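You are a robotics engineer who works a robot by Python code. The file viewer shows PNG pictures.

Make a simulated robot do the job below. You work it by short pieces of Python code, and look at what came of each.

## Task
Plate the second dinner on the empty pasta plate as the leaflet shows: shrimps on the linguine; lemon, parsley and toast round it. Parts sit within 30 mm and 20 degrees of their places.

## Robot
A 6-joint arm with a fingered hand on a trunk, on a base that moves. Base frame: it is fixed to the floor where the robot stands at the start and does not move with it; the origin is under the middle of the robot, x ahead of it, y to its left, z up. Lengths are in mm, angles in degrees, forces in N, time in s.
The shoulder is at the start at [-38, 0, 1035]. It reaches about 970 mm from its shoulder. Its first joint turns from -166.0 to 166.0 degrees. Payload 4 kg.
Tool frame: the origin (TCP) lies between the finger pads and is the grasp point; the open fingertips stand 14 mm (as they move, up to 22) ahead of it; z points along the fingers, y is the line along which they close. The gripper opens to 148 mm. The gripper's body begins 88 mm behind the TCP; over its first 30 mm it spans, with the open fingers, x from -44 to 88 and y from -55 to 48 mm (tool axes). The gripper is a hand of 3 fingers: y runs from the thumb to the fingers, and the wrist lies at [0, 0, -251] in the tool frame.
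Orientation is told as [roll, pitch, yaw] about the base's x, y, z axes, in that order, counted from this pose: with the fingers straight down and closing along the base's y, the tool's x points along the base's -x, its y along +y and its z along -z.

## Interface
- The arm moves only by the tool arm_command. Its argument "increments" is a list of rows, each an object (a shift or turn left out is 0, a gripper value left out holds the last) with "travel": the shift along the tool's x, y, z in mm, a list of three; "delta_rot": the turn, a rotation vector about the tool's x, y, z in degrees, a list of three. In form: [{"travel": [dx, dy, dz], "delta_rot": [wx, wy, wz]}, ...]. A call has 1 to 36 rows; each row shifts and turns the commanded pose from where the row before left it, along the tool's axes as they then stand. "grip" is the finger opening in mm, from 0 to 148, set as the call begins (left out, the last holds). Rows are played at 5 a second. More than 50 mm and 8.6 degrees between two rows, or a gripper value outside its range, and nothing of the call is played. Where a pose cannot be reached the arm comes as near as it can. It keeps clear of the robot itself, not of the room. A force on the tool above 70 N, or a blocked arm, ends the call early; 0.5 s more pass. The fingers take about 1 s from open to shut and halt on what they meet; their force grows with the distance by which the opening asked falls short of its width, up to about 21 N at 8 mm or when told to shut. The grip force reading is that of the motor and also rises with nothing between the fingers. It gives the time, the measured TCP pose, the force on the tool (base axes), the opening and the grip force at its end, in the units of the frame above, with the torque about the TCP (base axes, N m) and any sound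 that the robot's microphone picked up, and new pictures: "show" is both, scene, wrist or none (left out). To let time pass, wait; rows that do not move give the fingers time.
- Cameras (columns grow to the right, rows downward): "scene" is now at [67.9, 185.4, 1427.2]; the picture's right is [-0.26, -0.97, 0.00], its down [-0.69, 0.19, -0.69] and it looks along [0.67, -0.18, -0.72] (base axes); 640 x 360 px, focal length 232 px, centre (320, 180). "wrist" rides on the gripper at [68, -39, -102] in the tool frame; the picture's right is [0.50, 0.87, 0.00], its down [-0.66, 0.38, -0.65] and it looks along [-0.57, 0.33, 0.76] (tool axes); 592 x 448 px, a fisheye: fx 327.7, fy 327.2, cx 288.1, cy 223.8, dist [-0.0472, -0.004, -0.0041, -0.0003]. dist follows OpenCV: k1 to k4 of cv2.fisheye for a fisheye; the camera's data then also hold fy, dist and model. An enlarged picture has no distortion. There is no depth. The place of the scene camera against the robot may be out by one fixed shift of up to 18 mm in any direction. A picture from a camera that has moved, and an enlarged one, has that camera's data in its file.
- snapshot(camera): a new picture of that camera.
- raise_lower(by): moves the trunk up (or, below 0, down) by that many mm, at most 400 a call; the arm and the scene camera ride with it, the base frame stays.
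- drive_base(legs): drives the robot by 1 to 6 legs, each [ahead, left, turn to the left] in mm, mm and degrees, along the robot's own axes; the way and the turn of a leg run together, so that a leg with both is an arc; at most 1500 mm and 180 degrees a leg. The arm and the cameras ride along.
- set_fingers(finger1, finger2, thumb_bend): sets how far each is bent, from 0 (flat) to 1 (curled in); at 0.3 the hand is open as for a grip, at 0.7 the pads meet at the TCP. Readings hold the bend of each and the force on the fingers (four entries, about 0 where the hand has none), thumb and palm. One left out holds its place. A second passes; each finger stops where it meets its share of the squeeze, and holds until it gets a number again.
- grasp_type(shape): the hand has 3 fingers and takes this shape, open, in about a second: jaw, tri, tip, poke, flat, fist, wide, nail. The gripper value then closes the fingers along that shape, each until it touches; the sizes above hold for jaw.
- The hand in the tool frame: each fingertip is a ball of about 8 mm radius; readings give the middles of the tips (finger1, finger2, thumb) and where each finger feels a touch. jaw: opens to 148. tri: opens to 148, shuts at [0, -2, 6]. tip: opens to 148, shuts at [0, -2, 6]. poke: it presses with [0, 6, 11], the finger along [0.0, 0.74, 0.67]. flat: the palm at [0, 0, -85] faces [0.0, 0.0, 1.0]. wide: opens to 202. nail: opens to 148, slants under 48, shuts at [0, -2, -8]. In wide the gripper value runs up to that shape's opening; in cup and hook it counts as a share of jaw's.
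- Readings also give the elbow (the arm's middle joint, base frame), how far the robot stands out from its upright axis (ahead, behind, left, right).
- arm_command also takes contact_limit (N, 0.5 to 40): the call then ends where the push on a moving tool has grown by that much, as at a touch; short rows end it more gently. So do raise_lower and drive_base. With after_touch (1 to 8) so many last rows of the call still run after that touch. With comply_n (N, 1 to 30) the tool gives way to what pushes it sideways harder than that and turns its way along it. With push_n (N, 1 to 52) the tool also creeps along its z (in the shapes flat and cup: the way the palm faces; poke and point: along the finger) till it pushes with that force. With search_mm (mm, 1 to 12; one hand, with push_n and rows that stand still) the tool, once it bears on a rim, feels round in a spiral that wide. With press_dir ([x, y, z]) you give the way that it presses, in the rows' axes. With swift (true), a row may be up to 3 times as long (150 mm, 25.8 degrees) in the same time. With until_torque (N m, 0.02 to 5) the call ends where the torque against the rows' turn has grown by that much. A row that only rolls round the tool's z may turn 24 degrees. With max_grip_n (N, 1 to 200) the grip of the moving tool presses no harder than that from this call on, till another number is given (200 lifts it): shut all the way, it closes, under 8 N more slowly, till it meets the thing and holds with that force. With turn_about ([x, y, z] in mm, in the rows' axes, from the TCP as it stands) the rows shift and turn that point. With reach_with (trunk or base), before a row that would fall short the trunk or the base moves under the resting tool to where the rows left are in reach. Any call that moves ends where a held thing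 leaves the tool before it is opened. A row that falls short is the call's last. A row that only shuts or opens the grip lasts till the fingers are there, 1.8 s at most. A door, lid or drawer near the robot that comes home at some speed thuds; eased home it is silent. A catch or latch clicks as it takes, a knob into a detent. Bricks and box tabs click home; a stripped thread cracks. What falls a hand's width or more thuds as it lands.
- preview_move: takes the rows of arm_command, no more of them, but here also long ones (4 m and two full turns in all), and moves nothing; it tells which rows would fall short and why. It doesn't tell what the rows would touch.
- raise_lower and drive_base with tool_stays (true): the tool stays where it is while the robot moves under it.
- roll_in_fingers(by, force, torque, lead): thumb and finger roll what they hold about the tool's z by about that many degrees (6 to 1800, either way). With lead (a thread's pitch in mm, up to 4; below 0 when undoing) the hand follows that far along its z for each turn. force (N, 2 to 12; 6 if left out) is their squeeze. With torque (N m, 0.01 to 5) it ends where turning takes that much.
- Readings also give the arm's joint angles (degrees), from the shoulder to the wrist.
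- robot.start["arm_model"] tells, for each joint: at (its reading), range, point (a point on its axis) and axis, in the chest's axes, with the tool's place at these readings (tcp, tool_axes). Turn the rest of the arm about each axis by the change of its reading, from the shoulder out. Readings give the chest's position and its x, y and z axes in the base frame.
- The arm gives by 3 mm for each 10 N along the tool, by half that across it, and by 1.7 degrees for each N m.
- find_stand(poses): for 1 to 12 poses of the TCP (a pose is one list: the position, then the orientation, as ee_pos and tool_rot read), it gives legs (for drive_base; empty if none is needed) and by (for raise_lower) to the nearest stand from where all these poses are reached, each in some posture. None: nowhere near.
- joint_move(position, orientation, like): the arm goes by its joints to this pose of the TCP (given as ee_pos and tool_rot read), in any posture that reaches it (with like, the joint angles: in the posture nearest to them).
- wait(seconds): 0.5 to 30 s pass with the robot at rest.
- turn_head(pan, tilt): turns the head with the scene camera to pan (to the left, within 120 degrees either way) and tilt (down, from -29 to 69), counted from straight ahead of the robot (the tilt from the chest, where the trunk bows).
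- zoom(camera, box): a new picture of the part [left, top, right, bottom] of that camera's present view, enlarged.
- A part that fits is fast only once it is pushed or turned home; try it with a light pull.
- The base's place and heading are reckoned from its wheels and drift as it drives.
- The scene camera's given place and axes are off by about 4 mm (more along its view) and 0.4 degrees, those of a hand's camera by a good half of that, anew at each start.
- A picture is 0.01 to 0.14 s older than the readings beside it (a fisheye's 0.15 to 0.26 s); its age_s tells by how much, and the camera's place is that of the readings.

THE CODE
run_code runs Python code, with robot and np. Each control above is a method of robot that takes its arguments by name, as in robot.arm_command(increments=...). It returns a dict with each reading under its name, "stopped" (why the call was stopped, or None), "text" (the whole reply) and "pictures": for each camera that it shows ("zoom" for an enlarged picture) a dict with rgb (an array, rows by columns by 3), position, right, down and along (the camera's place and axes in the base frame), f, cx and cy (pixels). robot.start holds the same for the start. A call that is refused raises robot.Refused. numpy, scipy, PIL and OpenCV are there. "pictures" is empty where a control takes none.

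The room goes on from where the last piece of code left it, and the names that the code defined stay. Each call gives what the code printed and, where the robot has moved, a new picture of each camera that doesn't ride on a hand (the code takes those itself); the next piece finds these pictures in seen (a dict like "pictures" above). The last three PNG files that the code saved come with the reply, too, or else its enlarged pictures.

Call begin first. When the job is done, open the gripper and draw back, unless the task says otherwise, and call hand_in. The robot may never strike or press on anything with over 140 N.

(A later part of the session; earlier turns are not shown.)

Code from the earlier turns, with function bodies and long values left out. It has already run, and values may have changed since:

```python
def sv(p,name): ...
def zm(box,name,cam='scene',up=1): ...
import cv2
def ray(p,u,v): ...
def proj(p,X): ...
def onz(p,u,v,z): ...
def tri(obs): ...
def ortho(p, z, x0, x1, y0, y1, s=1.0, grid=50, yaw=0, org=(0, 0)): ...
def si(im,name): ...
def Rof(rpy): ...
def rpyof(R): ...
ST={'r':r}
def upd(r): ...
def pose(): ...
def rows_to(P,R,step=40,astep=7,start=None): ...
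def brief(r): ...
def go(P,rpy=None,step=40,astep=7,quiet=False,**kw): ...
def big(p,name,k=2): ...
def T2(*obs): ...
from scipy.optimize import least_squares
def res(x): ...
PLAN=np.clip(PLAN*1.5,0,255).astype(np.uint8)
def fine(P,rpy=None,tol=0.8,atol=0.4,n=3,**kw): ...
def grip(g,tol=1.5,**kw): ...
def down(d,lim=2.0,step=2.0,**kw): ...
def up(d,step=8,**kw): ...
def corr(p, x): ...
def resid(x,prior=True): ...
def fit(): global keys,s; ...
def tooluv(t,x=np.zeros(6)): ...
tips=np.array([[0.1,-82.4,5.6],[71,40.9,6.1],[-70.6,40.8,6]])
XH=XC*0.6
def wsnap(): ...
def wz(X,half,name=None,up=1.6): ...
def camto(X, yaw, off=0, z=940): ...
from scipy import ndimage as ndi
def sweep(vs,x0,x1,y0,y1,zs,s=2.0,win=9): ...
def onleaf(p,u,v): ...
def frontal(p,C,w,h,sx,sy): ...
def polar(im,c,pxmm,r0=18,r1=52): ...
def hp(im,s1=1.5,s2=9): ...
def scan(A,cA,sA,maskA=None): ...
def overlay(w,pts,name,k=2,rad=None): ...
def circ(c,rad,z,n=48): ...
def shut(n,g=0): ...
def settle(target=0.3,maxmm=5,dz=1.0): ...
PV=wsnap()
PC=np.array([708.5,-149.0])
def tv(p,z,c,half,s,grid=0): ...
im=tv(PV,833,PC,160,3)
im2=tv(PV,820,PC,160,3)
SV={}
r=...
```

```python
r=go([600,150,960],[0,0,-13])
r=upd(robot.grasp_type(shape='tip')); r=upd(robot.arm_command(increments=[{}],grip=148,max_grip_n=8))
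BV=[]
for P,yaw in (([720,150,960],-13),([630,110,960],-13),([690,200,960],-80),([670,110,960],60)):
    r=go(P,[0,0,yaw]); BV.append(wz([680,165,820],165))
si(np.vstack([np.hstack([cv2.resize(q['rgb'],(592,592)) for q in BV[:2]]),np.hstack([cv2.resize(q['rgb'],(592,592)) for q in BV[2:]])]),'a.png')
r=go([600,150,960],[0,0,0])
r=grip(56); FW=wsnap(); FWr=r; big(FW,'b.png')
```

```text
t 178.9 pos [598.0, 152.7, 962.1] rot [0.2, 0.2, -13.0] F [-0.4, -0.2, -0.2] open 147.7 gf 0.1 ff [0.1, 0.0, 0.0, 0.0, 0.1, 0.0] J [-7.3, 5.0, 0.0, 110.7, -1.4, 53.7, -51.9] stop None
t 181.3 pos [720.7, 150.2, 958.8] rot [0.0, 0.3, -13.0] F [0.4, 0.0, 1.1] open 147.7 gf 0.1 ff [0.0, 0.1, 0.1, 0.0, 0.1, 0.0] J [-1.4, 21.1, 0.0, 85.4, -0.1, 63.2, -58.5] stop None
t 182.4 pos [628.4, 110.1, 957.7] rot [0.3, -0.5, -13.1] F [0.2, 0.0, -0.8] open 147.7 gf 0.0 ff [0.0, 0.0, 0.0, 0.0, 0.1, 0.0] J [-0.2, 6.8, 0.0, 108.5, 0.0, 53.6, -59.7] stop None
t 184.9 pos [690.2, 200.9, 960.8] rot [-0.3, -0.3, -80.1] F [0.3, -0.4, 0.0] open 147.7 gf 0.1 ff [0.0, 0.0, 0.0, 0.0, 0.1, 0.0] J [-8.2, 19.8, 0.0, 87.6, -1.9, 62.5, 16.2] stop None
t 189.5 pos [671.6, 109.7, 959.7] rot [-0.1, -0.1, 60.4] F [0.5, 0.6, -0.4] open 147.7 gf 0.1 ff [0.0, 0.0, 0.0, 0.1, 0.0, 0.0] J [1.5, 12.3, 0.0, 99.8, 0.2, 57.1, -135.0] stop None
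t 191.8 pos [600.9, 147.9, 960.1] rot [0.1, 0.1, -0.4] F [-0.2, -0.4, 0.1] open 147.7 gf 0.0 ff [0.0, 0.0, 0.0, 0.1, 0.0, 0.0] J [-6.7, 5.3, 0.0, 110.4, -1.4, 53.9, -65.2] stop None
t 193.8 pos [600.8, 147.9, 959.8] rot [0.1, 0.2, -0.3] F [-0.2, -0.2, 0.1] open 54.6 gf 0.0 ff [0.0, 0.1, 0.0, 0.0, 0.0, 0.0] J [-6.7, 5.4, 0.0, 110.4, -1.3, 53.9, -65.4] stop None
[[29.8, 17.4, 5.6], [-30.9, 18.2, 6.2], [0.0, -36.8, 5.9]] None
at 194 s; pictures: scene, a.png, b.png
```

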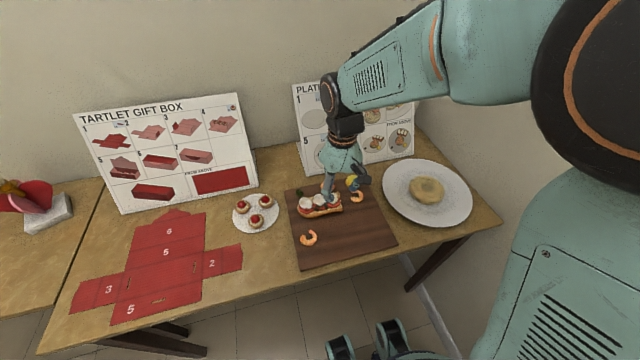

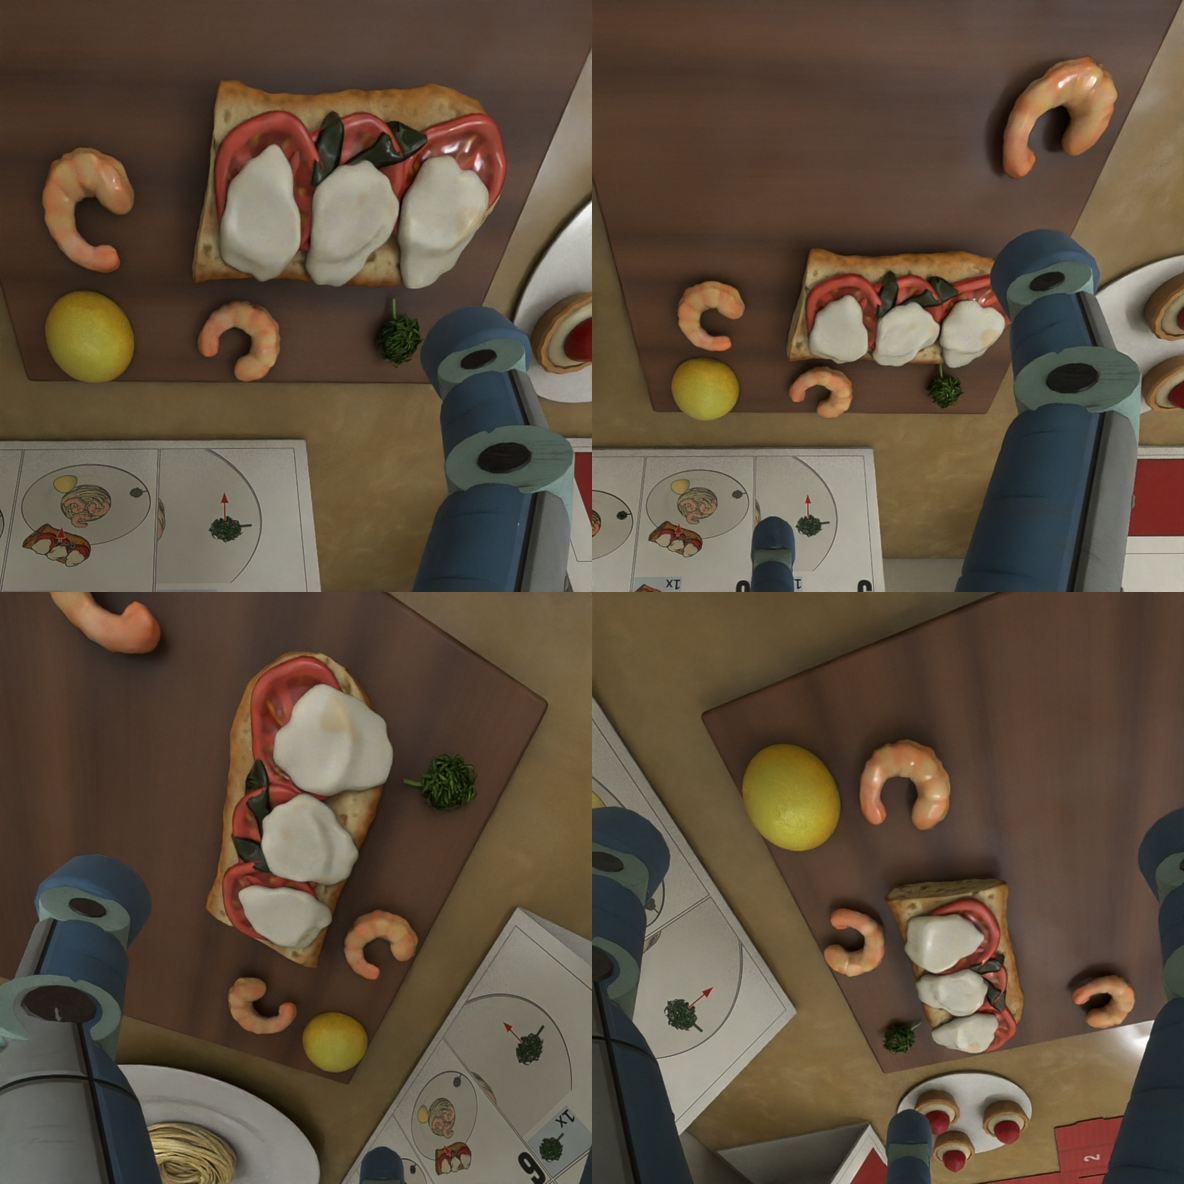

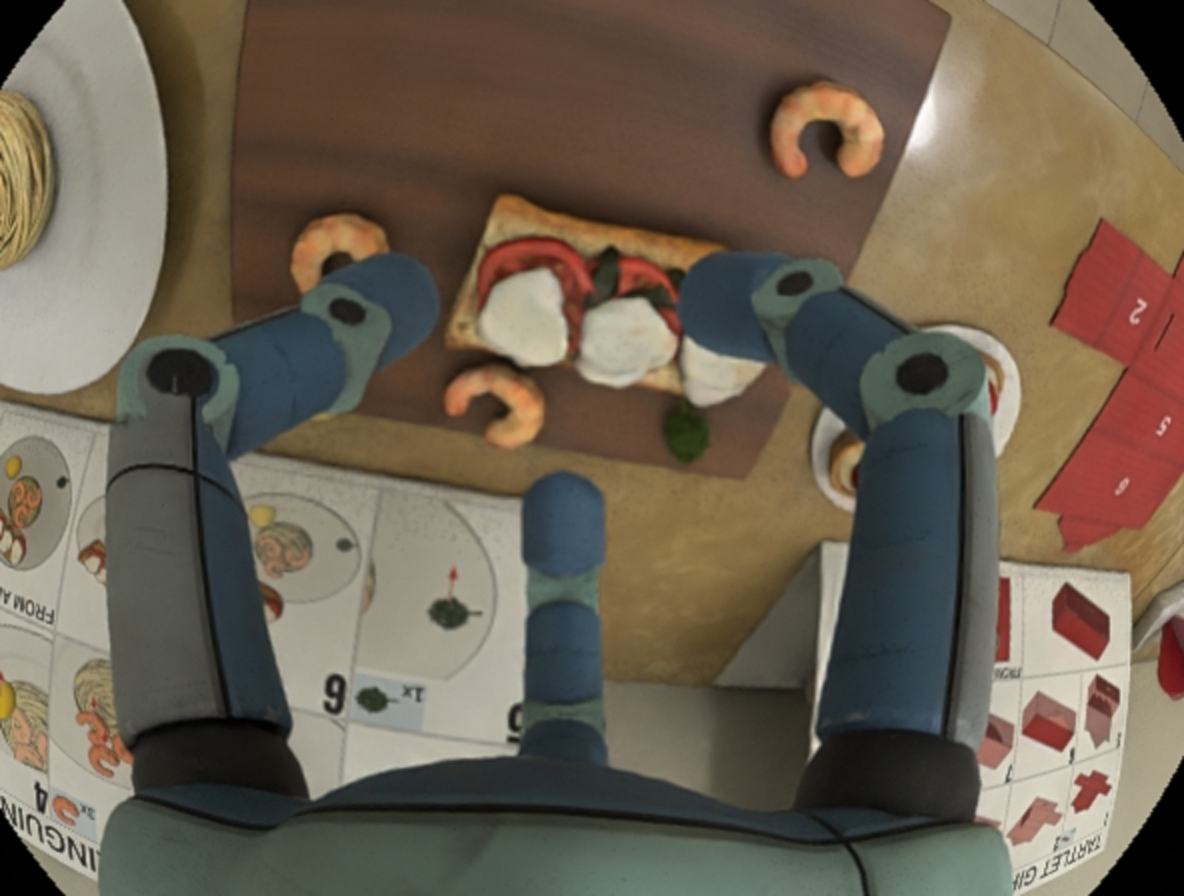

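```python
ptool=corr(tooluv(tips)[1],XH)
def joint(u,v,which,k=2,h=9.5):
    o,d=ray(ptool,u/k-.25,v/k-.25)
    n,rad=((np.array([.5,-.866,0]),np.array([.866,.5,0])) if which=='f' else (np.array([1.,0,0]),np.array([0,-1.,0])))
    X=o+d*(h-o@n)/(d@n); return round(X@rad,1),round(X[2],1)
print('55:',joint(795,283,'f'),joint(922,374,'f'),joint(347,311,'t'),joint(180,374,'t'))
print('12:',joint(516,243,'f',1.5),joint(615,297,'f',1.5),joint(339,263,'t',1.5),joint(213,294,'t',1.5))
print('100:',joint(884,254,'f'),joint(991,369,'f'),joint(244,273,'t'),joint(108,374,'t'))
print('148:',joint(951,236,'f'),joint(991,371,'f'),joint(171,242,'t'),joint(134,373,'t'))
zs=np.arange(800,865,1.0)
D,Q=sweep(BV,570,780,40,290,zs,s=2.5,win=13)
col=cv2.applyColorMap(np.clip((D-800)*255/64,0,255).astype(np.uint8),cv2.COLORMAP_JET)[...,::-1]
col=(col*(Q>0.25)[...,None]).astype(np.uint8)
si(np.hstack([col,ortho(BV[0],830,570,780,40,290,2.5,grid=20)]),'a.png')
def T1(*obs): return tri([(BV[i],u-592*(i%2),v-592*(i//2)) for i,u,v in obs])
print([q['rgb'].shape for q in BV])
print('toast far-right corner',T1((0,193,277),(1,788,358),(2,316,966),(3,887,890)))
print('toast near-right corner',T1((0,221,82),(1,812,251),(2,208,906),(3,1007,883)))
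print('cheese1 far tip',T1((0,263,280),(1,843,364),(2,331,916),(3,905,940)))
print('cheese3 far tip',T1((0,420,288),(1,956,368),(2,392,750),(3,929,1038)))
print('stem end',T1((0,393,299),(2,405,781),(3,920,1025)))
print('parsley',T1((0,398,339),(1,944,390),(2,447,781),(3,899,1038)))
print('lemon',T1((0,90,336),(1,705,389),(2,335,1042),(3,791,797)))
```

```text
55: (np.float64(51.7), np.float64(-7.9)) (np.float64(60.6), np.float64(-40.6)) (np.float64(45.3), np.float64(-11.7)) (np.float64(62.2), np.float64(-41.0))
12: (np.float64(31.7), np.float64(-5.9)) (np.float64(46.7), np.float64(-36.6)) (np.float64(26.0), np.float64(-9.9)) (np.float64(47.7), np.float64(-36.0))
100: (np.float64(68.0), np.float64(-10.6)) (np.float64(69.3), np.float64(-45.1)) (np.float64(64.6), np.float64(-13.5)) (np.float64(71.3), np.float64(-46.6))
148: (np.float64(80.3), np.float64(-13.5)) (np.float64(69.1), np.float64(-45.4)) (np.float64(80.1), np.float64(-13.5)) (np.float64(68.1), np.float64(-44.4))
[(592, 592, 3), (592, 592, 3), (592, 592, 3), (592, 592, 3)]
toast far-right corner (array([686.1, 133.1, 819.8]), [0.4, 1.8, 0.5, 1.8])
toast near-right corner (array([613.4, 125.5, 822.3]), [1.2, 0.6, 0.4, 0.6])
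cheese1 far tip (array([675.5, 169.1, 823.1]), [0.9, 4.3, 1.7, 4.3])
cheese3 far tip (array([654.9, 252.6, 823.9]), [0.7, 2.5, 4.4, 1.6])
stem end (array([664.4, 247.7, 813. ]), [1.4, 0.6, 1.0])
parsley (array([681.7, 262. , 814.1]), [1.2, 0.4, 0.8, 0.7])
lemon (array([736.3,  82. , 812.4]), [0.5, 0.7, 0.5, 1.0])
at 194 s; pictures: a.png
```

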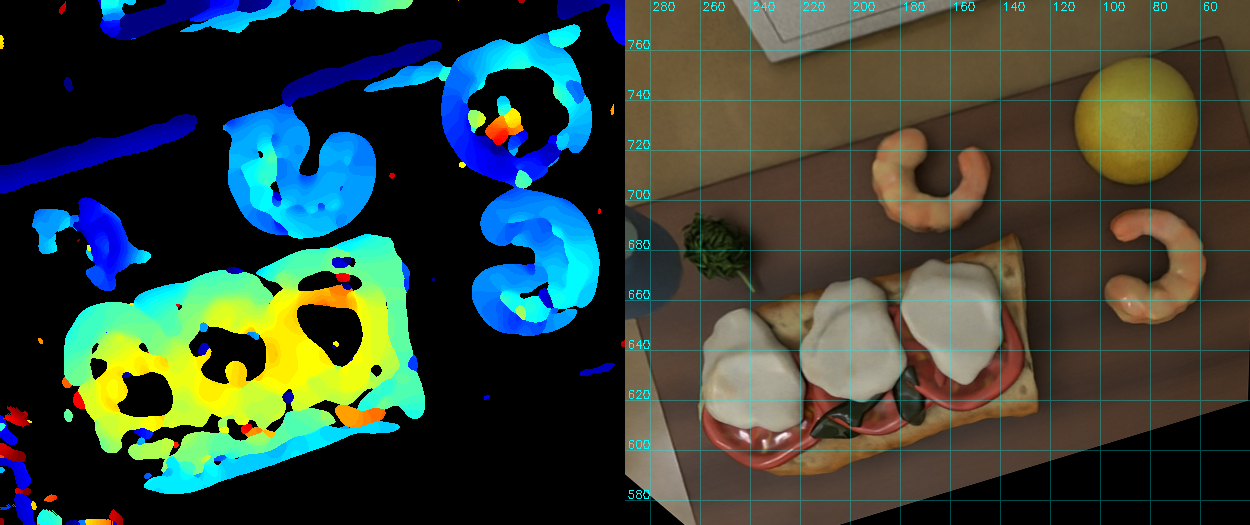

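```python
SC={'A':(676,80),'B':(710,169),'C':(524,221)}
def seg_shrimp(im):
    f=cv2.GaussianBlur(im,(0,0),1).astype(float)
    g=f[...,0]; th=cv2.threshold(g.astype(np.uint8),0,255,cv2.THRESH_OTSU)[0]
    m=(g>th*0.92)&(f[...,0]>f[...,1]*1.22)
    m=ndi.binary_fill_holes(ndi.binary_opening(ndi.binary_closing(m,iterations=2),iterations=5))
    l,n=ndi.label(m); sz=ndi.sum(m,l,range(1,n+1)); return l==(1+np.argmax(sz))
SM={};vis=[]
for k,c in SC.items():
    im=ortho(SV[k],818,c[0]-32,c[0]+32,c[1]-32,c[1]+32,6,grid=0); m=seg_shrimp(im)
    cs=max(cv2.findContours(m.astype(np.uint8),cv2.RETR_EXTERNAL,cv2.CHAIN_APPROX_NONE)[0],key=len)[:,0]
    vv,uu=np.nonzero(m)
    SM[k]={'out':np.c_[c[0]+32-(cs[:,1]+.5)/6,c[1]+32-(cs[:,0]+.5)/6],'cen':np.array([c[0]+32-(vv.mean()+.5)/6,c[1]+32-(uu.mean()+.5)/6]),'m':m}
    print(k,SM[k]['cen'],m.sum()/36)
    cv2.drawContours(im,[cs[:,None]],-1,(0,255,0),1); vis.append(im)
# plan shrimps: in base axes relative to the plate centre
f=cv2.GaussianBlur(PLAN,(0,0),1).astype(int)
m=(f[...,0]-f[...,1]>50)&(f[...,0]>150)&(f[...,2]>45); m[:310]=0; m[:,650:]=0; m[:400,590:]=0
m=ndi.binary_opening(m,iterations=1); l,n=ndi.label(ndi.binary_closing(m,iterations=1)); 
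sz=ndi.sum(m,l,range(1,n+1)); print(sorted(sz)[-6:])
def rot2(a): a=np.radians(a); return np.array([[np.cos(a),-np.sin(a)],[np.sin(a),np.cos(a)]])
def plan2base(u,v): return (rot2(17)@np.array([(480-np.asarray(v,float))/3,(480-np.asarray(u,float))/3])).T
PM={};pv=PLAN.copy()
for nm,(u,v) in {'top':(525,390),'left':(360,510),'right':(560,570)}.items():
    mm=ndi.binary_dilation(ndi.binary_fill_holes(ndi.binary_closing(l==l[v,u],iterations=5)),iterations=2)
    cs=max(cv2.findContours(mm.astype(np.uint8),cv2.RETR_EXTERNAL,cv2.CHAIN_APPROX_NONE)[0],key=len)[:,0]
    vv,uu=np.nonzero(mm); PM[nm]={'out':plan2base(cs[:,0],cs[:,1]),'cen':plan2base(uu.mean(),vv.mean())}
    print(nm,PM[nm]['cen'],mm.sum()/9); cv2.drawContours(pv,[cs[:,None]],-1,(0,255,0),1)
si(np.hstack(vis+[pv[288:672,288:672]]),'a.png')
from scipy.spatial import cKDTree
def reg(A,B):
    # turn and shift that bring outline A onto B
    tb=cKDTree(B['out']);best=None
    for a0 in range(0,360,20):
        def f(x):
            P=(A['out'][::4]-A['cen'])@rot2(x[0]).T+x[1:]; return tb.query(P)[0]
        o=least_squares(f,np.r_[a0,B['cen']],diff_step=None,x_scale=[2,1,1])
        if best is None or o.cost<best.cost: best=o
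    return (best.x[0]+180)%360-180,best.x[1:],float(np.sqrt(np.mean(best.fun**2)))
for k in 'ABC':
    for nm in PM: print(k,nm,reg(SM[k],PM[nm]))
```

```text
A [674.2  76.4] 1182.4722222222222
B [708.3 171.7] 1175.25
C [519.8 218.6] 1182.0833333333333
[np.float64(56.0), np.float64(68.0), np.float64(123.0), np.float64(8403.0), np.float64(8443.0), np.float64(8623.0)]
top [29.3  5.1] 1104.111111111111
left [-19.3  22.1] 1082.888888888889
right [ -9.8 -28.7] 1077.2222222222222
A top (np.float64(16.303603418282137), array([28.8,  5.2]), 0.8348622883214758)
A left (np.float64(135.5297609138497), array([-19.1,  21.7]), 0.767562785262959)
A right (np.float64(-103.36514572103647), array([ -9.6, -28.2]), 0.9664197962456793)
B top (np.float64(116.57754387763742), array([28.9,  5.3]), 0.6864752564242527)
B left (np.float64(-124.2236733696152), array([-19.3,  21.7]), 0.6679443410870607)
B right (np.float64(-2.596178211746036), array([ -9.7, -28.3]), 0.837391721130838)
C top (np.float64(61.7329783715291), array([28.9,  5.1]), 0.7914404376104074)
C left (np.float64(-178.91863314005167), array([-19.1,  21.8]), 0.6877501540667166)
C right (np.float64(-58.322125503837185), array([ -9.7, -28.2]), 0.9438949125050151)
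at 194 s; pictures: a.png
```

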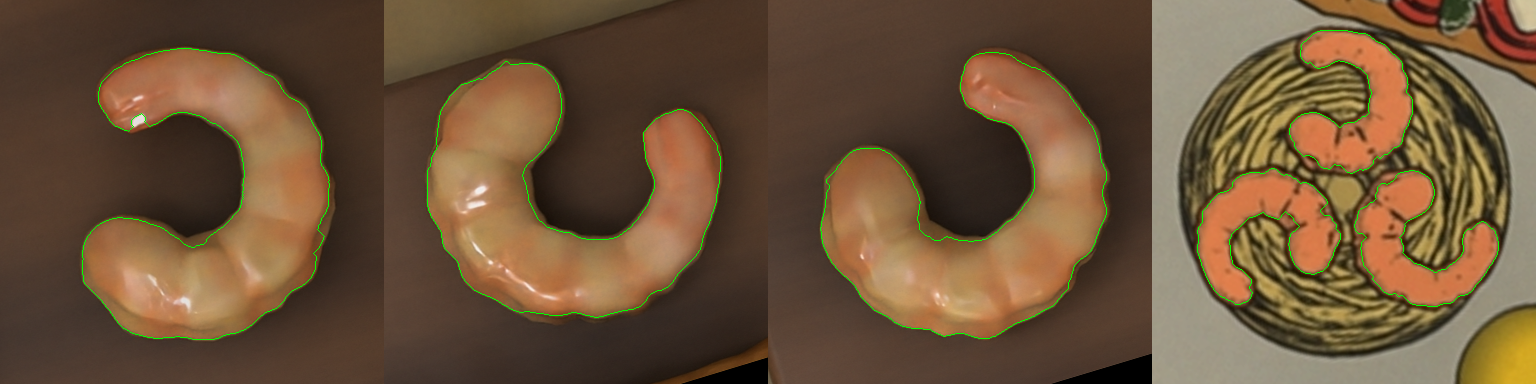

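```python
dt=ndi.distance_transform_edt(SM['A']['m'])/6
ridge=(dt>3)&(dt>=ndi.maximum_filter(dt,5)-0.15)
vv,uu=np.nonzero(ridge); idx=np.arange(0,len(vv),3); vv,uu=vv[idx],uu[idx]
SPH=np.c_[SC['A'][0]+32-(vv+.5)/6-SM['A']['cen'][0],SC['A'][1]+32-(uu+.5)/6-SM['A']['cen'][1],dt[vv,uu]]  # x,y,radius
print(len(SPH),SPH[:,2].min(),SPH[:,2].max())
def shr3(cen,ang): 
    xy=SPH[:,:2]@rot2(ang).T+cen; return np.c_[xy,np.maximum(SPH[:,2],6.5)*0.9,SPH[:,2]]
def dist_s(P,S): 
    P=np.atleast_2d(P); d=np.linalg.norm(P[:,None,:]-S[None,:,:3],axis=2)-S[None,:,3]; return d.min(1),d.argmin(1)
def u2(a): return np.array([np.cos(np.radians(a)),np.sin(np.radians(a))])
S0_=shr3(np.zeros(2),0)
def gripgeo(phi):
    def f(x): return [dist_s(np.r_[x[:2]+x[2]*u2(phi+k*120),8.5],S0_)[0][0]-8 for k in range(3)]
    o=least_squares(f,[2,3,33]); c=o.x[:2]; rr=o.x[2]; na=[]
    for k in range(3):
        P=np.r_[c+rr*u2(phi+k*120),8.5]; j=dist_s(P,S0_)[1][0]; n=P[:2]-S0_[j,:2]
        na.append(round((np.degrees(np.arctan2(n[1],n[0]))-phi-k*120+180)%360-180))
    return c,rr,na
def fingers(c,rr,phi):
    P=[]
    for k in range(3):
        d=u2(phi+k*120)
        for t in np.linspace(0,1,6): P.append(np.r_[c+(rr+14*t)*d,8.5+16*t])
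        for t in np.linspace(0,1,6)[1:]: P.append(np.r_[c+(rr+14+12.5*t)*d,24.5+31*t])
    return np.array(P)
LEM=np.array([[736,82,0,26.],[736,82,10,22]])
def dtoast(P):
    dn=(P[:,0]-686)*.966+(P[:,1]-133)*.26; ds=-(P[:,1]-133+(686-P[:,0])*0.1)
    d=np.hypot(np.maximum(dn,0),np.maximum(ds,0)); inside=np.maximum(dn,ds)
    h=np.maximum(P[:,2]-18,0)
    return np.where(inside>0,np.hypot(d,h),h+inside*0.7)
ANG={'A':0,'B':-100.3,'C':-45.4}; TA={'top':16.3,'left':135.6,'right':-103.3}
for dl in range(-40,81,5):
    phi=270+dl; c,rr,na=gripgeo(phi); row=[dl,c.round(1),round(2*(rr-8),1),na]
    for k in 'AB':
        F=fingers(SM[k]['cen']+rot2(ANG[k])@c,rr+3,phi+ANG[k])
        row.append((k,round(float(dist_s(F,LEM)[0].min()-9.5),1),round(float(dtoast(F).min()-9.5),1)))
    for off in (0,4):
        cen={n:PM[n]['cen']*(1+off/30) for n in PM}
        F=fingers(cen['top']+rot2(TA['top'])@c,rr+2.5,phi+TA['top'])
        row.append([round(float(dist_s(F,shr3(cen[n],TA[n]))[0].min()-9.5),1) for n in('left','right')])
    print(*row)
```

```text
250 4.176654695380556 8.552127740445
-40 [2.7 1.1] 44.6 [7, -1, -29] ('A', -8.9, 1.2) ('B', 30.1, -1.2) [4.7, -4.9] [9.4, -0.2]
-35 [2.5 2. ] 45.3 [9, -8, -24] ('A', -11.5, 1.2) ('B', 26.0, 1.2) [1.8, -2.8] [6.3, 2.0]
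-30 [2.6 2.8] 45.8 [12, -8, -20] ('A', -13.2, 1.6) ('B', 22.2, -1.5) [-0.7, -0.2] [3.5, 4.8]
-25 [2.7 3.5] 46.0 [16, 0, -16] ('A', -13.3, 2.5) ('B', 18.8, -3.7) [-3.3, 2.5] [0.8, 7.6]
-20 [2.6 4.2] 46.0 [9, 1, -12] ('A', -11.8, 3.8) ('B', 16.2, -5.4) [-6.0, 5.1] [-1.9, 10.4]
-15 [2.4 4.6] 46.1 [-12, 4, -7] ('A', -9.4, 5.7) ('B', 14.3, -7.2) [-8.7, 7.7] [-4.4, 13.1]
-10 [2.1 4.4] 46.6 [-7, 4, -13] ('A', -6.5, 8.2) ('B', 13.2, -9.5) [-11.2, 10.4] [-6.4, 15.7]
-5 [1.7 4.6] 47.3 [-5, 2, -16] ('A', -3.2, 10.7) ('B', 12.7, -10.9) [-12.5, 12.9] [-7.8, 18.2]
0 [1.2 4.7] 47.8 [-2, 2, -11] ('A', -0.2, 13.6) ('B', 13.2, -12.1) [-14.0, 15.2] [-9.0, 20.1]
5 [0.7 4.7] 47.8 [0, 10, -5] ('A', 3.0, 17.0) ('B', 14.7, -13.0) [-14.2, 12.1] [-9.4, 16.9]
10 [0.3 4.5] 47.4 [4, 17, 1] ('A', 6.3, 20.7) ('B', 16.9, -13.7) [-14.2, 8.8] [-9.0, 13.6]
15 [-0.2  4.1] 46.5 [6, 25, 5] ('A', 9.4, 17.2) ('B', 19.9, -14.0) [-12.6, 5.4] [-7.3, 10.2]
20 [-0.2  3.2] 45.6 [-15, 32, 13] ('A', 11.9, 14.3) ('B', 22.8, -14.7) [-9.6, 1.5] [-4.4, 6.3]
25 [-0.4  2. ] 44.6 [-12, 40, -4] ('A', 14.5, 11.6) ('B', 26.2, -15.1) [-6.5, -2.4] [-1.0, 2.4]
30 [-1.2  0.5] 43.1 [-12, 52, 4] ('A', 17.4, 9.4) ('B', 30.6, -15.2) [-3.0, -6.5] [2.6, -1.6]
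35 [-1.6 -1.5] 40.7 [-13, 65, 14] ('A', 19.7, 9.3) ('B', 34.8, -15.2) [1.7, -10.1] [7.4, -4.9]
40 [-2.2 -5.3] 35.5 [-19, 91, 21] ('A', 21.3, 13.2) ('B', 40.0, -15.1) [8.2, -13.8] [14.0, -9.0]
45 [-1.3 -6.5] 33.4 [-16, -64, 29] ('A', 19.1, 14.0) ('B', 42.9, -14.8) [12.5, -13.9] [18.5, -9.1]
50 [-0.1 -5.5] 35.6 [-17, -59, 13] ('A', 14.9, 11.0) ('B', 44.5, -14.4) [14.6, -13.3] [20.7, -8.7]
55 [ 0.7 -4.1] 37.5 [-6, -53, 12] ('A', 10.7, 8.1) ('B', 46.4, -13.3) [16.1, -12.6] [22.1, -8.0]
60 [ 1.2 -2.8] 39.2 [-17, -47, 12] ('A', 6.5, 5.7) ('B', 47.6, -11.9) [14.0, -11.8] [19.8, -7.0]
65 [ 1.9 -1.7] 40.6 [-11, -43, 14] ('A', 2.5, 4.0) ('B', 43.2, -10.4) [12.1, -10.6] [17.6, -5.6]
70 [ 2.3 -0.7] 42.1 [-13, -38, 2] ('A', -1.3, 2.6) ('B', 38.8, -8.4) [9.8, -9.0] [15.1, -4.2]
75 [2.7 0.1] 43.6 [-11, -34, 4] ('A', -5.3, 1.7) ('B', 34.4, -5.3) [7.4, -7.0] [12.4, -2.3]
80 [2.7 1.1] 44.6 [-1, -29, 7] ('A', -8.9, 1.2) ('B', 30.1, -1.2) [4.7, -4.9] [9.4, -0.2]
at 194 s; pictures: none, as the robot has not moved
```

```python
def plan_grip(k,dl):
    c,rr,na=gripgeo(270+dl); P=SM[k]['cen']+rot2(ANG[k])@c; phi=270+dl+ANG[k]
    return P,phi,c,2*(rr-8)
def remeasure(k,name='b.png',z=817):
    c=SM[k]['cen']; q=wz([c[0],c[1],z],110)
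    im=ortho(q,z,c[0]-50,c[0]+50,c[1]-50,c[1]+50,8,grid=0)
    for x,y in SM[k]['out'][::5]: cv2.circle(im,(int((c[1]+50-y)*8),int((c[0]+50-x)*8)),1,(0,255,0),-1)
    p,R=pose()
    for t in ST['r']['fingertips']:
        X=p+R@np.array(t); cv2.circle(im,(int((c[1]+50-X[1])*8),int((c[0]+50-X[0])*8)),int(9*8),(255,255,0),1)
    si(im,name); return q
P,phi,cA,op=plan_grip('A',8); print(P,phi,op)
r=grip(58)
r=go([P[0],P[1],930],[0,0,8],step=30)
r=fine([P[0],P[1],872],[0,0,8],step=12)
w=wsnap(); big(w,'a.png'); q=remeasure('A')
```

```text
[674.6  81. ] 278 47.645548016009535
t 194.8 pos [600.8, 147.9, 959.8] rot [0.1, 0.2, -0.3] F [-0.6, -0.1, 0.2] open 57.0 gf 0.1 ff [0.0, 0.1, 0.1, 0.0, 0.0, 0.1] J [-6.7, 5.4, 0.0, 110.4, -1.3, 53.9, -65.4] stop None
[[31.7, 18.0, 6.7], [-32.3, 18.3, 6.6], [-0.1, -36.9, 5.8]] None
t 196.1 pos [675.3, 81.2, 931.9] rot [0.1, 0.0, 8.1] F [0.0, -0.3, -0.2] open 57.4 gf 0.0 ff [0.1, 0.0, 0.1, 0.0, 0.1, 0.0] J [5.1, 14.1, 0.0, 102.3, 1.3, 53.0, -86.8] stop None
t 198.8 pos [674.0, 80.6, 871.5] rot [-0.2, 0.0, 7.9] F [0.3, 0.0, -0.6] open 57.4 gf 0.1 ff [0.1, 0.0, 0.0, 0.0, 0.0, 0.0] J [4.8, 19.2, 0.0, 105.6, 1.1, 44.5, -86.4] stop None
at 199 s; pictures: scene, a.png, b.png
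```

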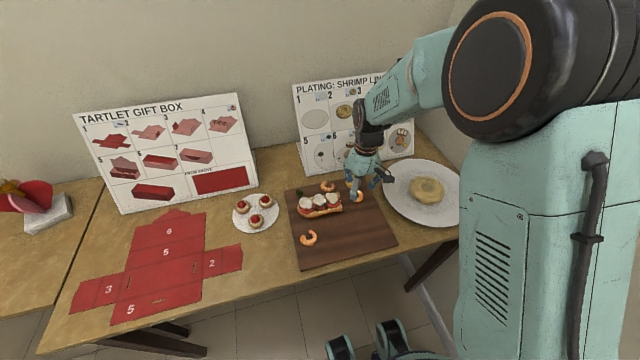

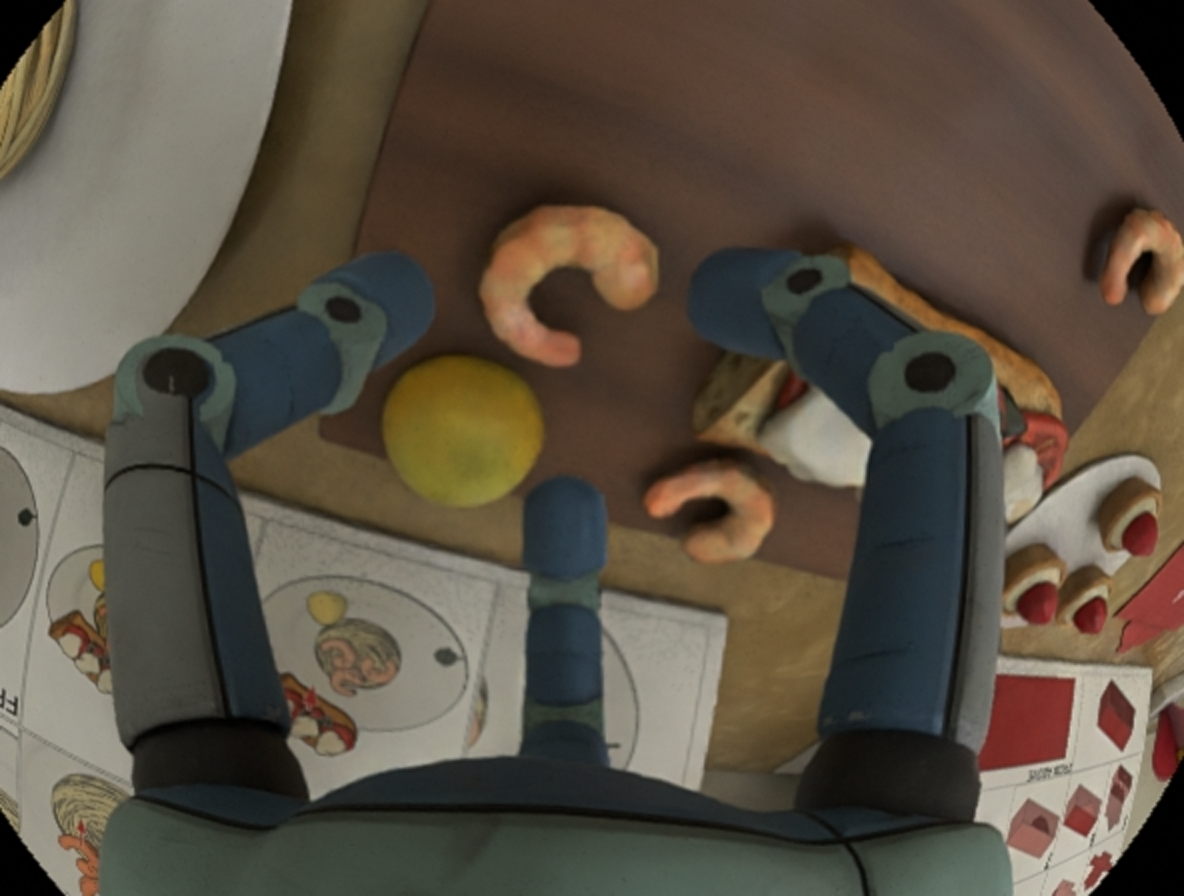

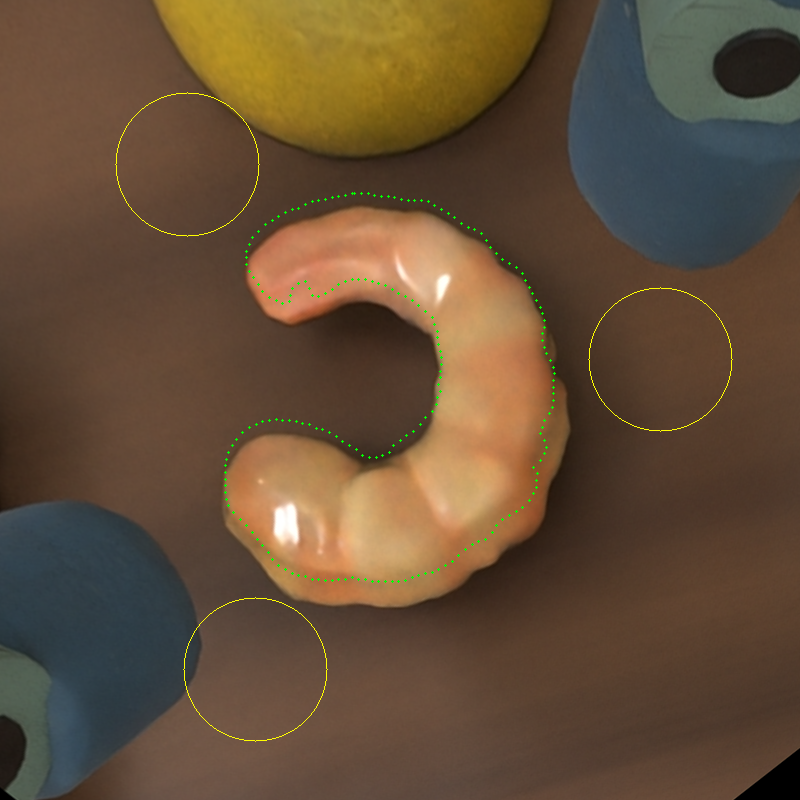

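```python
r=go([673,80.5,848],[0,0,8],step=6)
print(r['ee_pos'])
r=down(26,lim=2.5,step=1.5); print(r['fingertips'],r.get('touch'))
w=wsnap(); big(w,'a.png'); print(ST['r']['mean force'],ST['r']['finger forces'],ST['r'].get('touch'))
q=remeasure('A',z=814)
```

```text
t 200.5 pos [674.2, 82.7, 847.7] rot [-0.2, 0.0, 7.9] F [-0.3, -0.1, 1.1] open 57.4 gf 0.0 ff [0.0, 0.0, 0.0, 0.1, 0.1, 0.1] J [4.6, 21.5, 0.0, 106.6, 1.1, 41.3, -86.2] stop None
[674.2, 82.7, 847.7]
t 204.3 pos [671.9, 79.8, 827.1] rot [-0.2, 0.0, 7.9] F [-0.6, -0.1, 0.5] open 57.0 gf 0.1 ff [0.1, 0.2, 0.0, 0.1, 0.0, 0.0] J [4.6, 23.5, 0.0, 107.2, 1.2, 38.7, -86.4] stop stopped in row 17: the force on the tool changed by as much as was asked; the commanded pose now lies on the row's line, as far along as the tool got
[[32.2, 17.9, 6.4], [-32.3, 18.3, 6.6], [-0.1, -36.9, 5.8]] None
[0.09, -0.06, 0.41] [0.1, 0.0, 0.0, 0.0, 0.0, 0.0] None
at 205 s; pictures: scene, a.png, b.png
```

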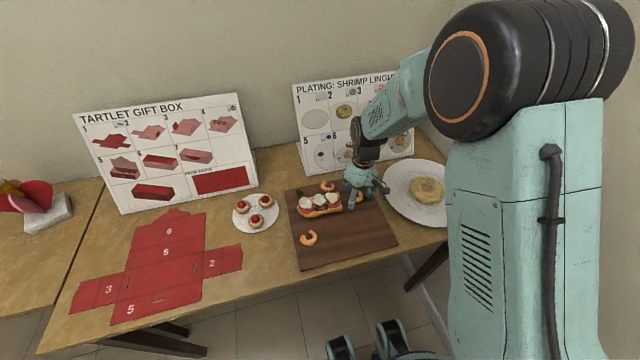

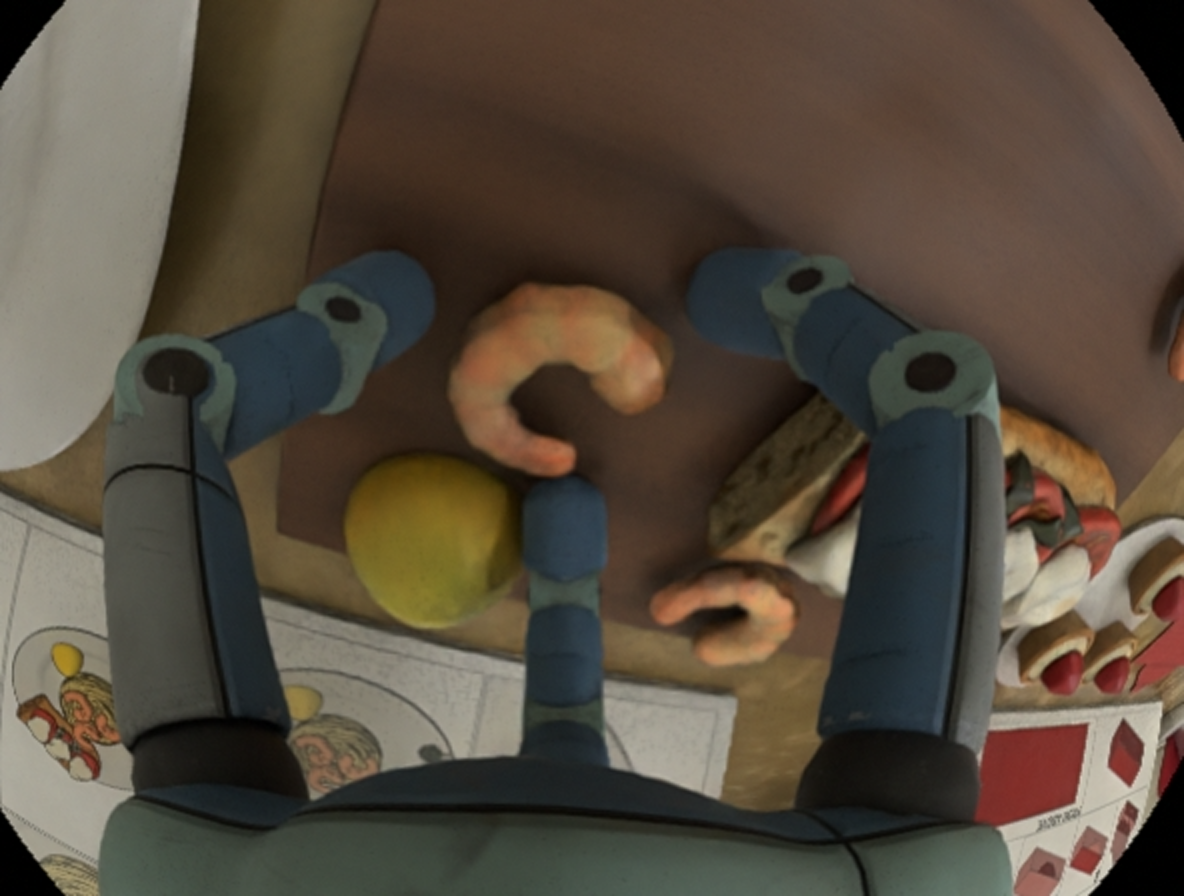

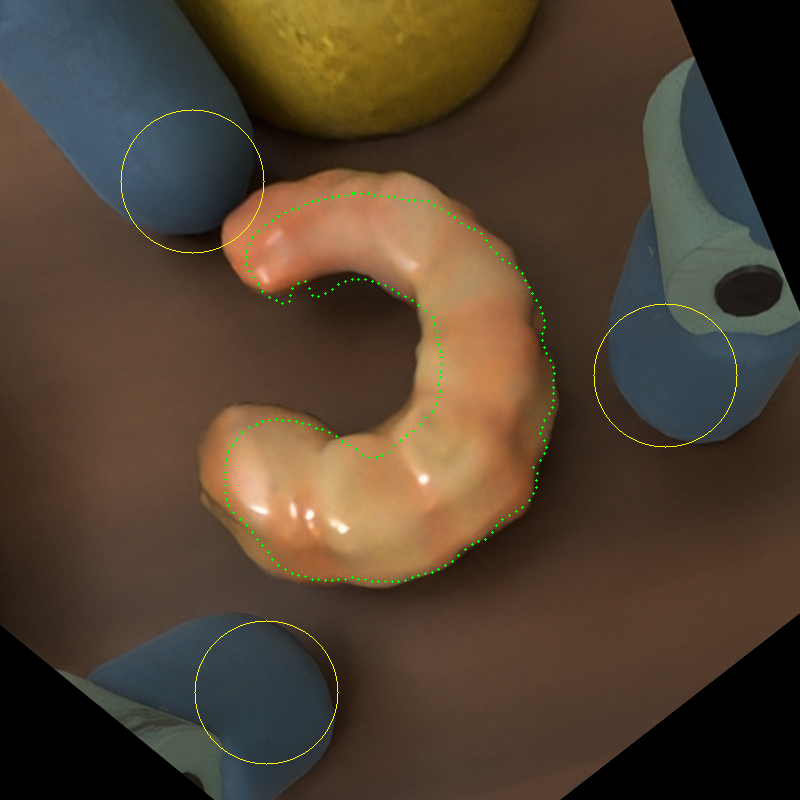

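```python
def nudge(d,**kw):
    p,R=pose(); r=upd(robot.arm_command(increments=[{'travel':[float(x) for x in R.T@np.array(d,float)]},{},{}],**kw)); brief(r); return r
r=nudge([1.5,0.5,1.0])
r=shut(4)
w=wsnap(); big(w,'a.png'); brief(ST['r']); print(ST['r'].get('touch'))
```

```text
t 205.5 pos [673.2, 81.8, 827.5] rot [-0.2, 0.0, 7.9] F [-0.4, -0.7, 0.4] open 57.0 gf 0.1 ff [0.1, 0.0, 0.1, 0.0, 0.1, 0.0] J [4.6, 23.6, 0.0, 106.7, 1.1, 39.0, -86.3] stop None
   206.6 43.9 3.9 [3.7, 2.8, 0.0, 0.0, 3.7, 0.1] [0.3, 0.5, 0.5] None
[[25.9, 14.9, 4.4], [-25.8, 15.1, 6.4], [-0.3, -28.9, 6.3]] [[21.1, 12.0, 7.3], [-21.1, 11.1, 7.9], [-0.7, -23.6, 6.0]]
t 207.1 pos [673.0, 81.8, 827.3] rot [-0.2, 0.0, 7.9] F [0.7, -0.8, -0.5] open 43.5 gf 3.7 ff [3.8, 2.8, 0.0, 0.0, 3.7, 0.1] J [4.6, 23.6, 0.0, 106.7, 1.1, 39.0, -86.3] stop None
[[20.2, 12.6, 6.4], [-21.0, 11.1, 8.7], [-0.2, -22.6, 5.8]]
at 207 s; pictures: scene, a.png
```

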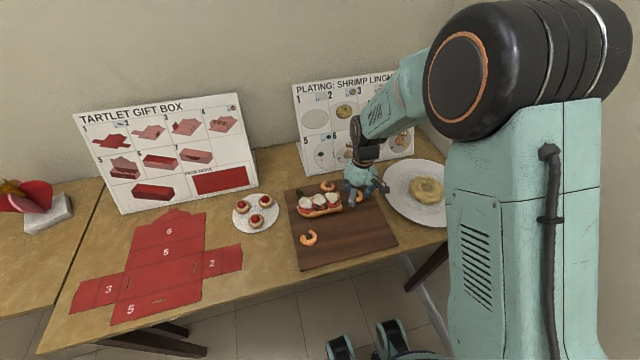

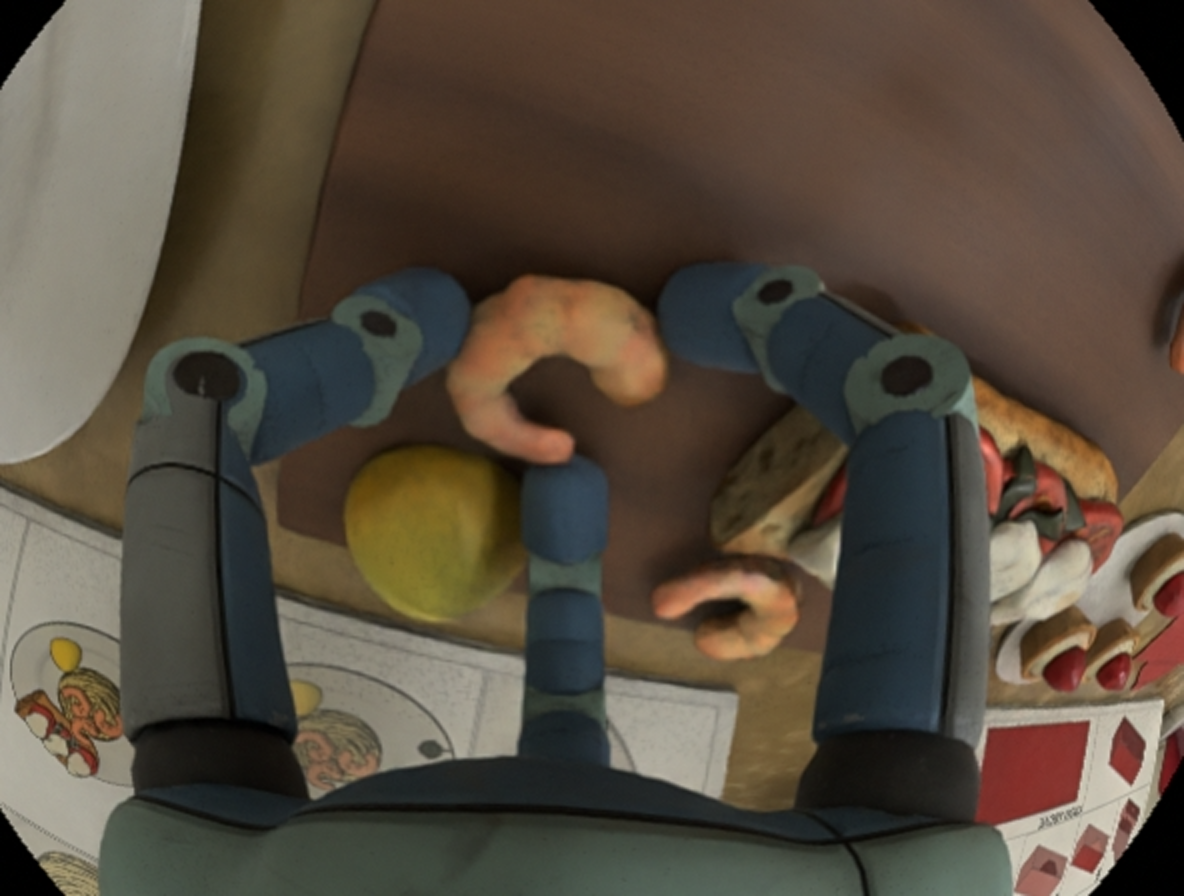

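```python
r=up(12,step=3); r=upd(robot.wait(seconds=1.5)); print(r['mean force'],r['finger forces'],r['opening'],r.get('touch'))
r=up(40,step=8); r=upd(robot.wait(seconds=1)); print(r['mean force'],r['finger forces'],r['opening'],r.get('touch'))
w=wsnap(); big(w,'a.png')
```

```text
t 208.3 pos [675.8, 83.7, 839.9] rot [-0.2, 0.0, 7.9] F [-0.4, 0.4, 0.3] open 43.5 gf 4.2 ff [3.7, 2.6, 0.0, 0.0, 3.6, 0.0] J [4.5, 22.5, 0.0, 106.3, 1.1, 40.6, -86.2] stop None
[-0.08, 0.03, -0.24] [2.9, 2.6, 0.0, 0.0, 4.0, 0.0] 43.7 [[20.8, 12.4, 6.8], [-20.3, 11.2, 9.0], [0.7, -22.7, 6.3]]
t 211.3 pos [673.7, 82.6, 879.7] rot [-0.2, 0.0, 7.9] F [0.0, 0.3, -1.0] open 43.7 gf 3.8 ff [2.9, 2.4, 0.0, 0.0, 3.8, 0.0] J [4.7, 18.3, 0.0, 105.2, 1.0, 45.8, -86.2] stop None
[0.02, -0.08, -0.41] [3.5, 2.1, 0.0, 0.1, 4.0, 0.1] 44.5 [[21.0, 11.9, 6.8], [-21.4, 12.1, 8.8], [0.6, -23.1, 6.7]]
at 213 s; pictures: scene, a.png
```

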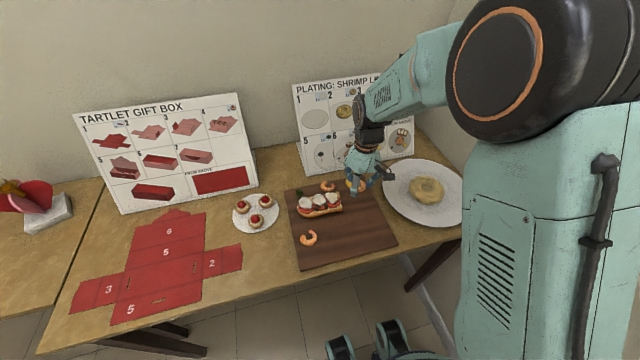

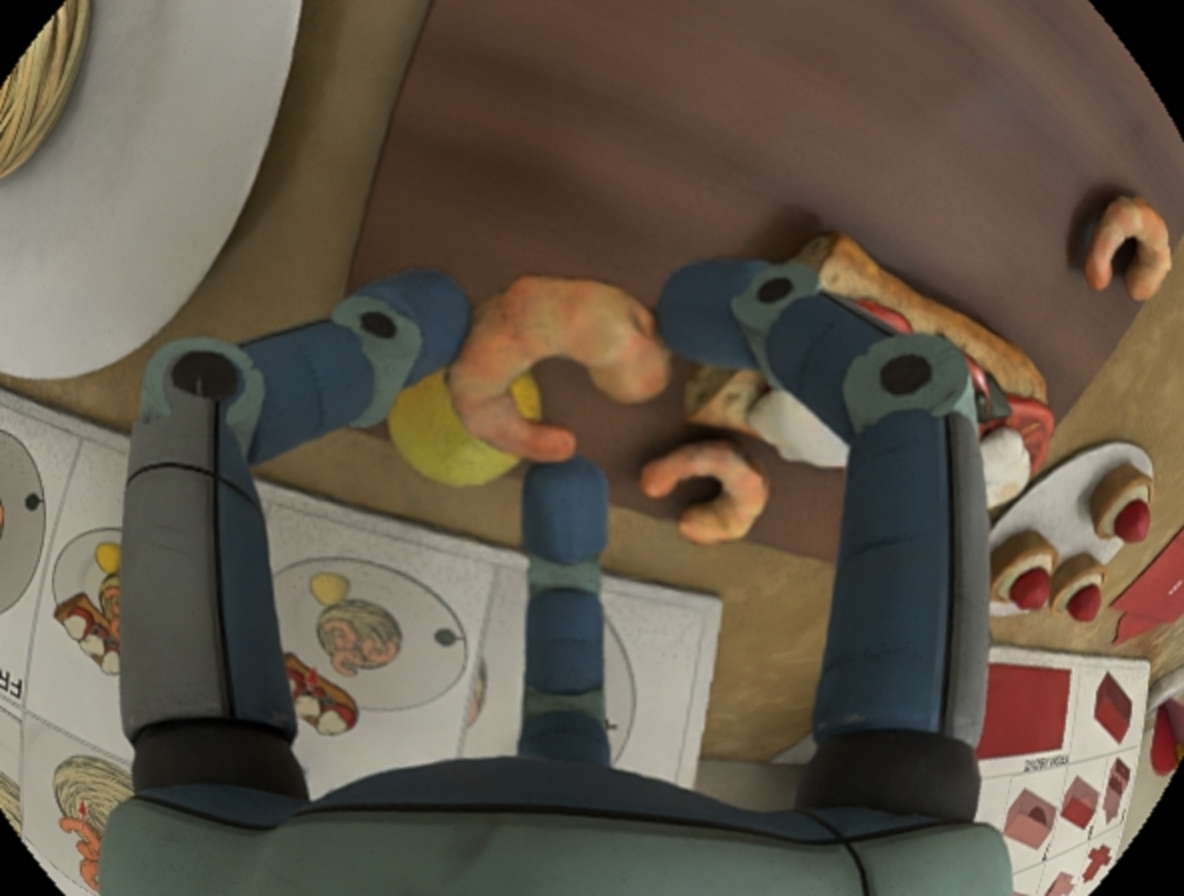

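```python
NC=np.array([707,-150.3])
def target(nm,c,off=3): return NC+PM[nm]['cen']*(1+off/30)+rot2(TA[nm])@c
def platecheck(z=843,name='b.png',half=75,s=6,box=150,C=None):
    C=NC if C is None else np.array(C)
    q=wz([C[0],C[1],z],box)
    im=tv(q,z,C,half,s)
    def px(P):
        d=(np.atleast_2d(P)-C)@rot2(17); return np.c_[(half-d[:,1])*s,(half-d[:,0])*s]
    for nm in PM:
        for u,v in px(NC+PM[nm]['out'][::3]): cv2.circle(im,(int(u),int(v)),1,(0,255,0),-1)
    for u,v in px(circ(NC,55,0,90)[:,:2]): cv2.circle(im,(int(u),int(v)),1,(0,0,255),-1)
    si(im,name); return q
T=target('top',cA); print(T)
r=up(20,step=10)
r=go([T[0],T[1],900],[0,0,8+16.3],step=15)
r=fine([T[0],T[1],866],[0,0,24.3],step=8)
w=wsnap(); big(w,'a.png'); q=platecheck(z=834)
```

```text
[ 738.4 -140.2]
t 213.5 pos [674.7, 81.7, 900.6] rot [-0.2, 0.0, 7.9] F [-0.1, 0.6, -0.3] open 44.5 gf 3.7 ff [3.5, 2.1, 0.0, 0.0, 4.1, 0.0] J [4.7, 16.6, 0.0, 104.1, 1.0, 48.6, -86.2] stop None
t 217.1 pos [738.0, -140.9, 899.5] rot [0.1, 0.4, 24.3] F [-0.3, -0.7, -0.8] open 44.2 gf 4.1 ff [3.4, 2.1, 0.0, 0.0, 3.9, 0.0] J [30.6, 26.6, 0.0, 89.2, 6.4, 55.6, -131.2] stop None
t 220.2 pos [739.0, -141.0, 865.6] rot [-0.1, -0.1, 24.4] F [0.8, 0.6, 0.0] open 44.6 gf 3.7 ff [3.8, 2.3, 0.0, 0.1, 3.9, 0.0] J [30.4, 29.2, 0.0, 90.8, 6.9, 50.9, -131.6] stop None
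at 221 s; pictures: scene, a.png, b.png
```

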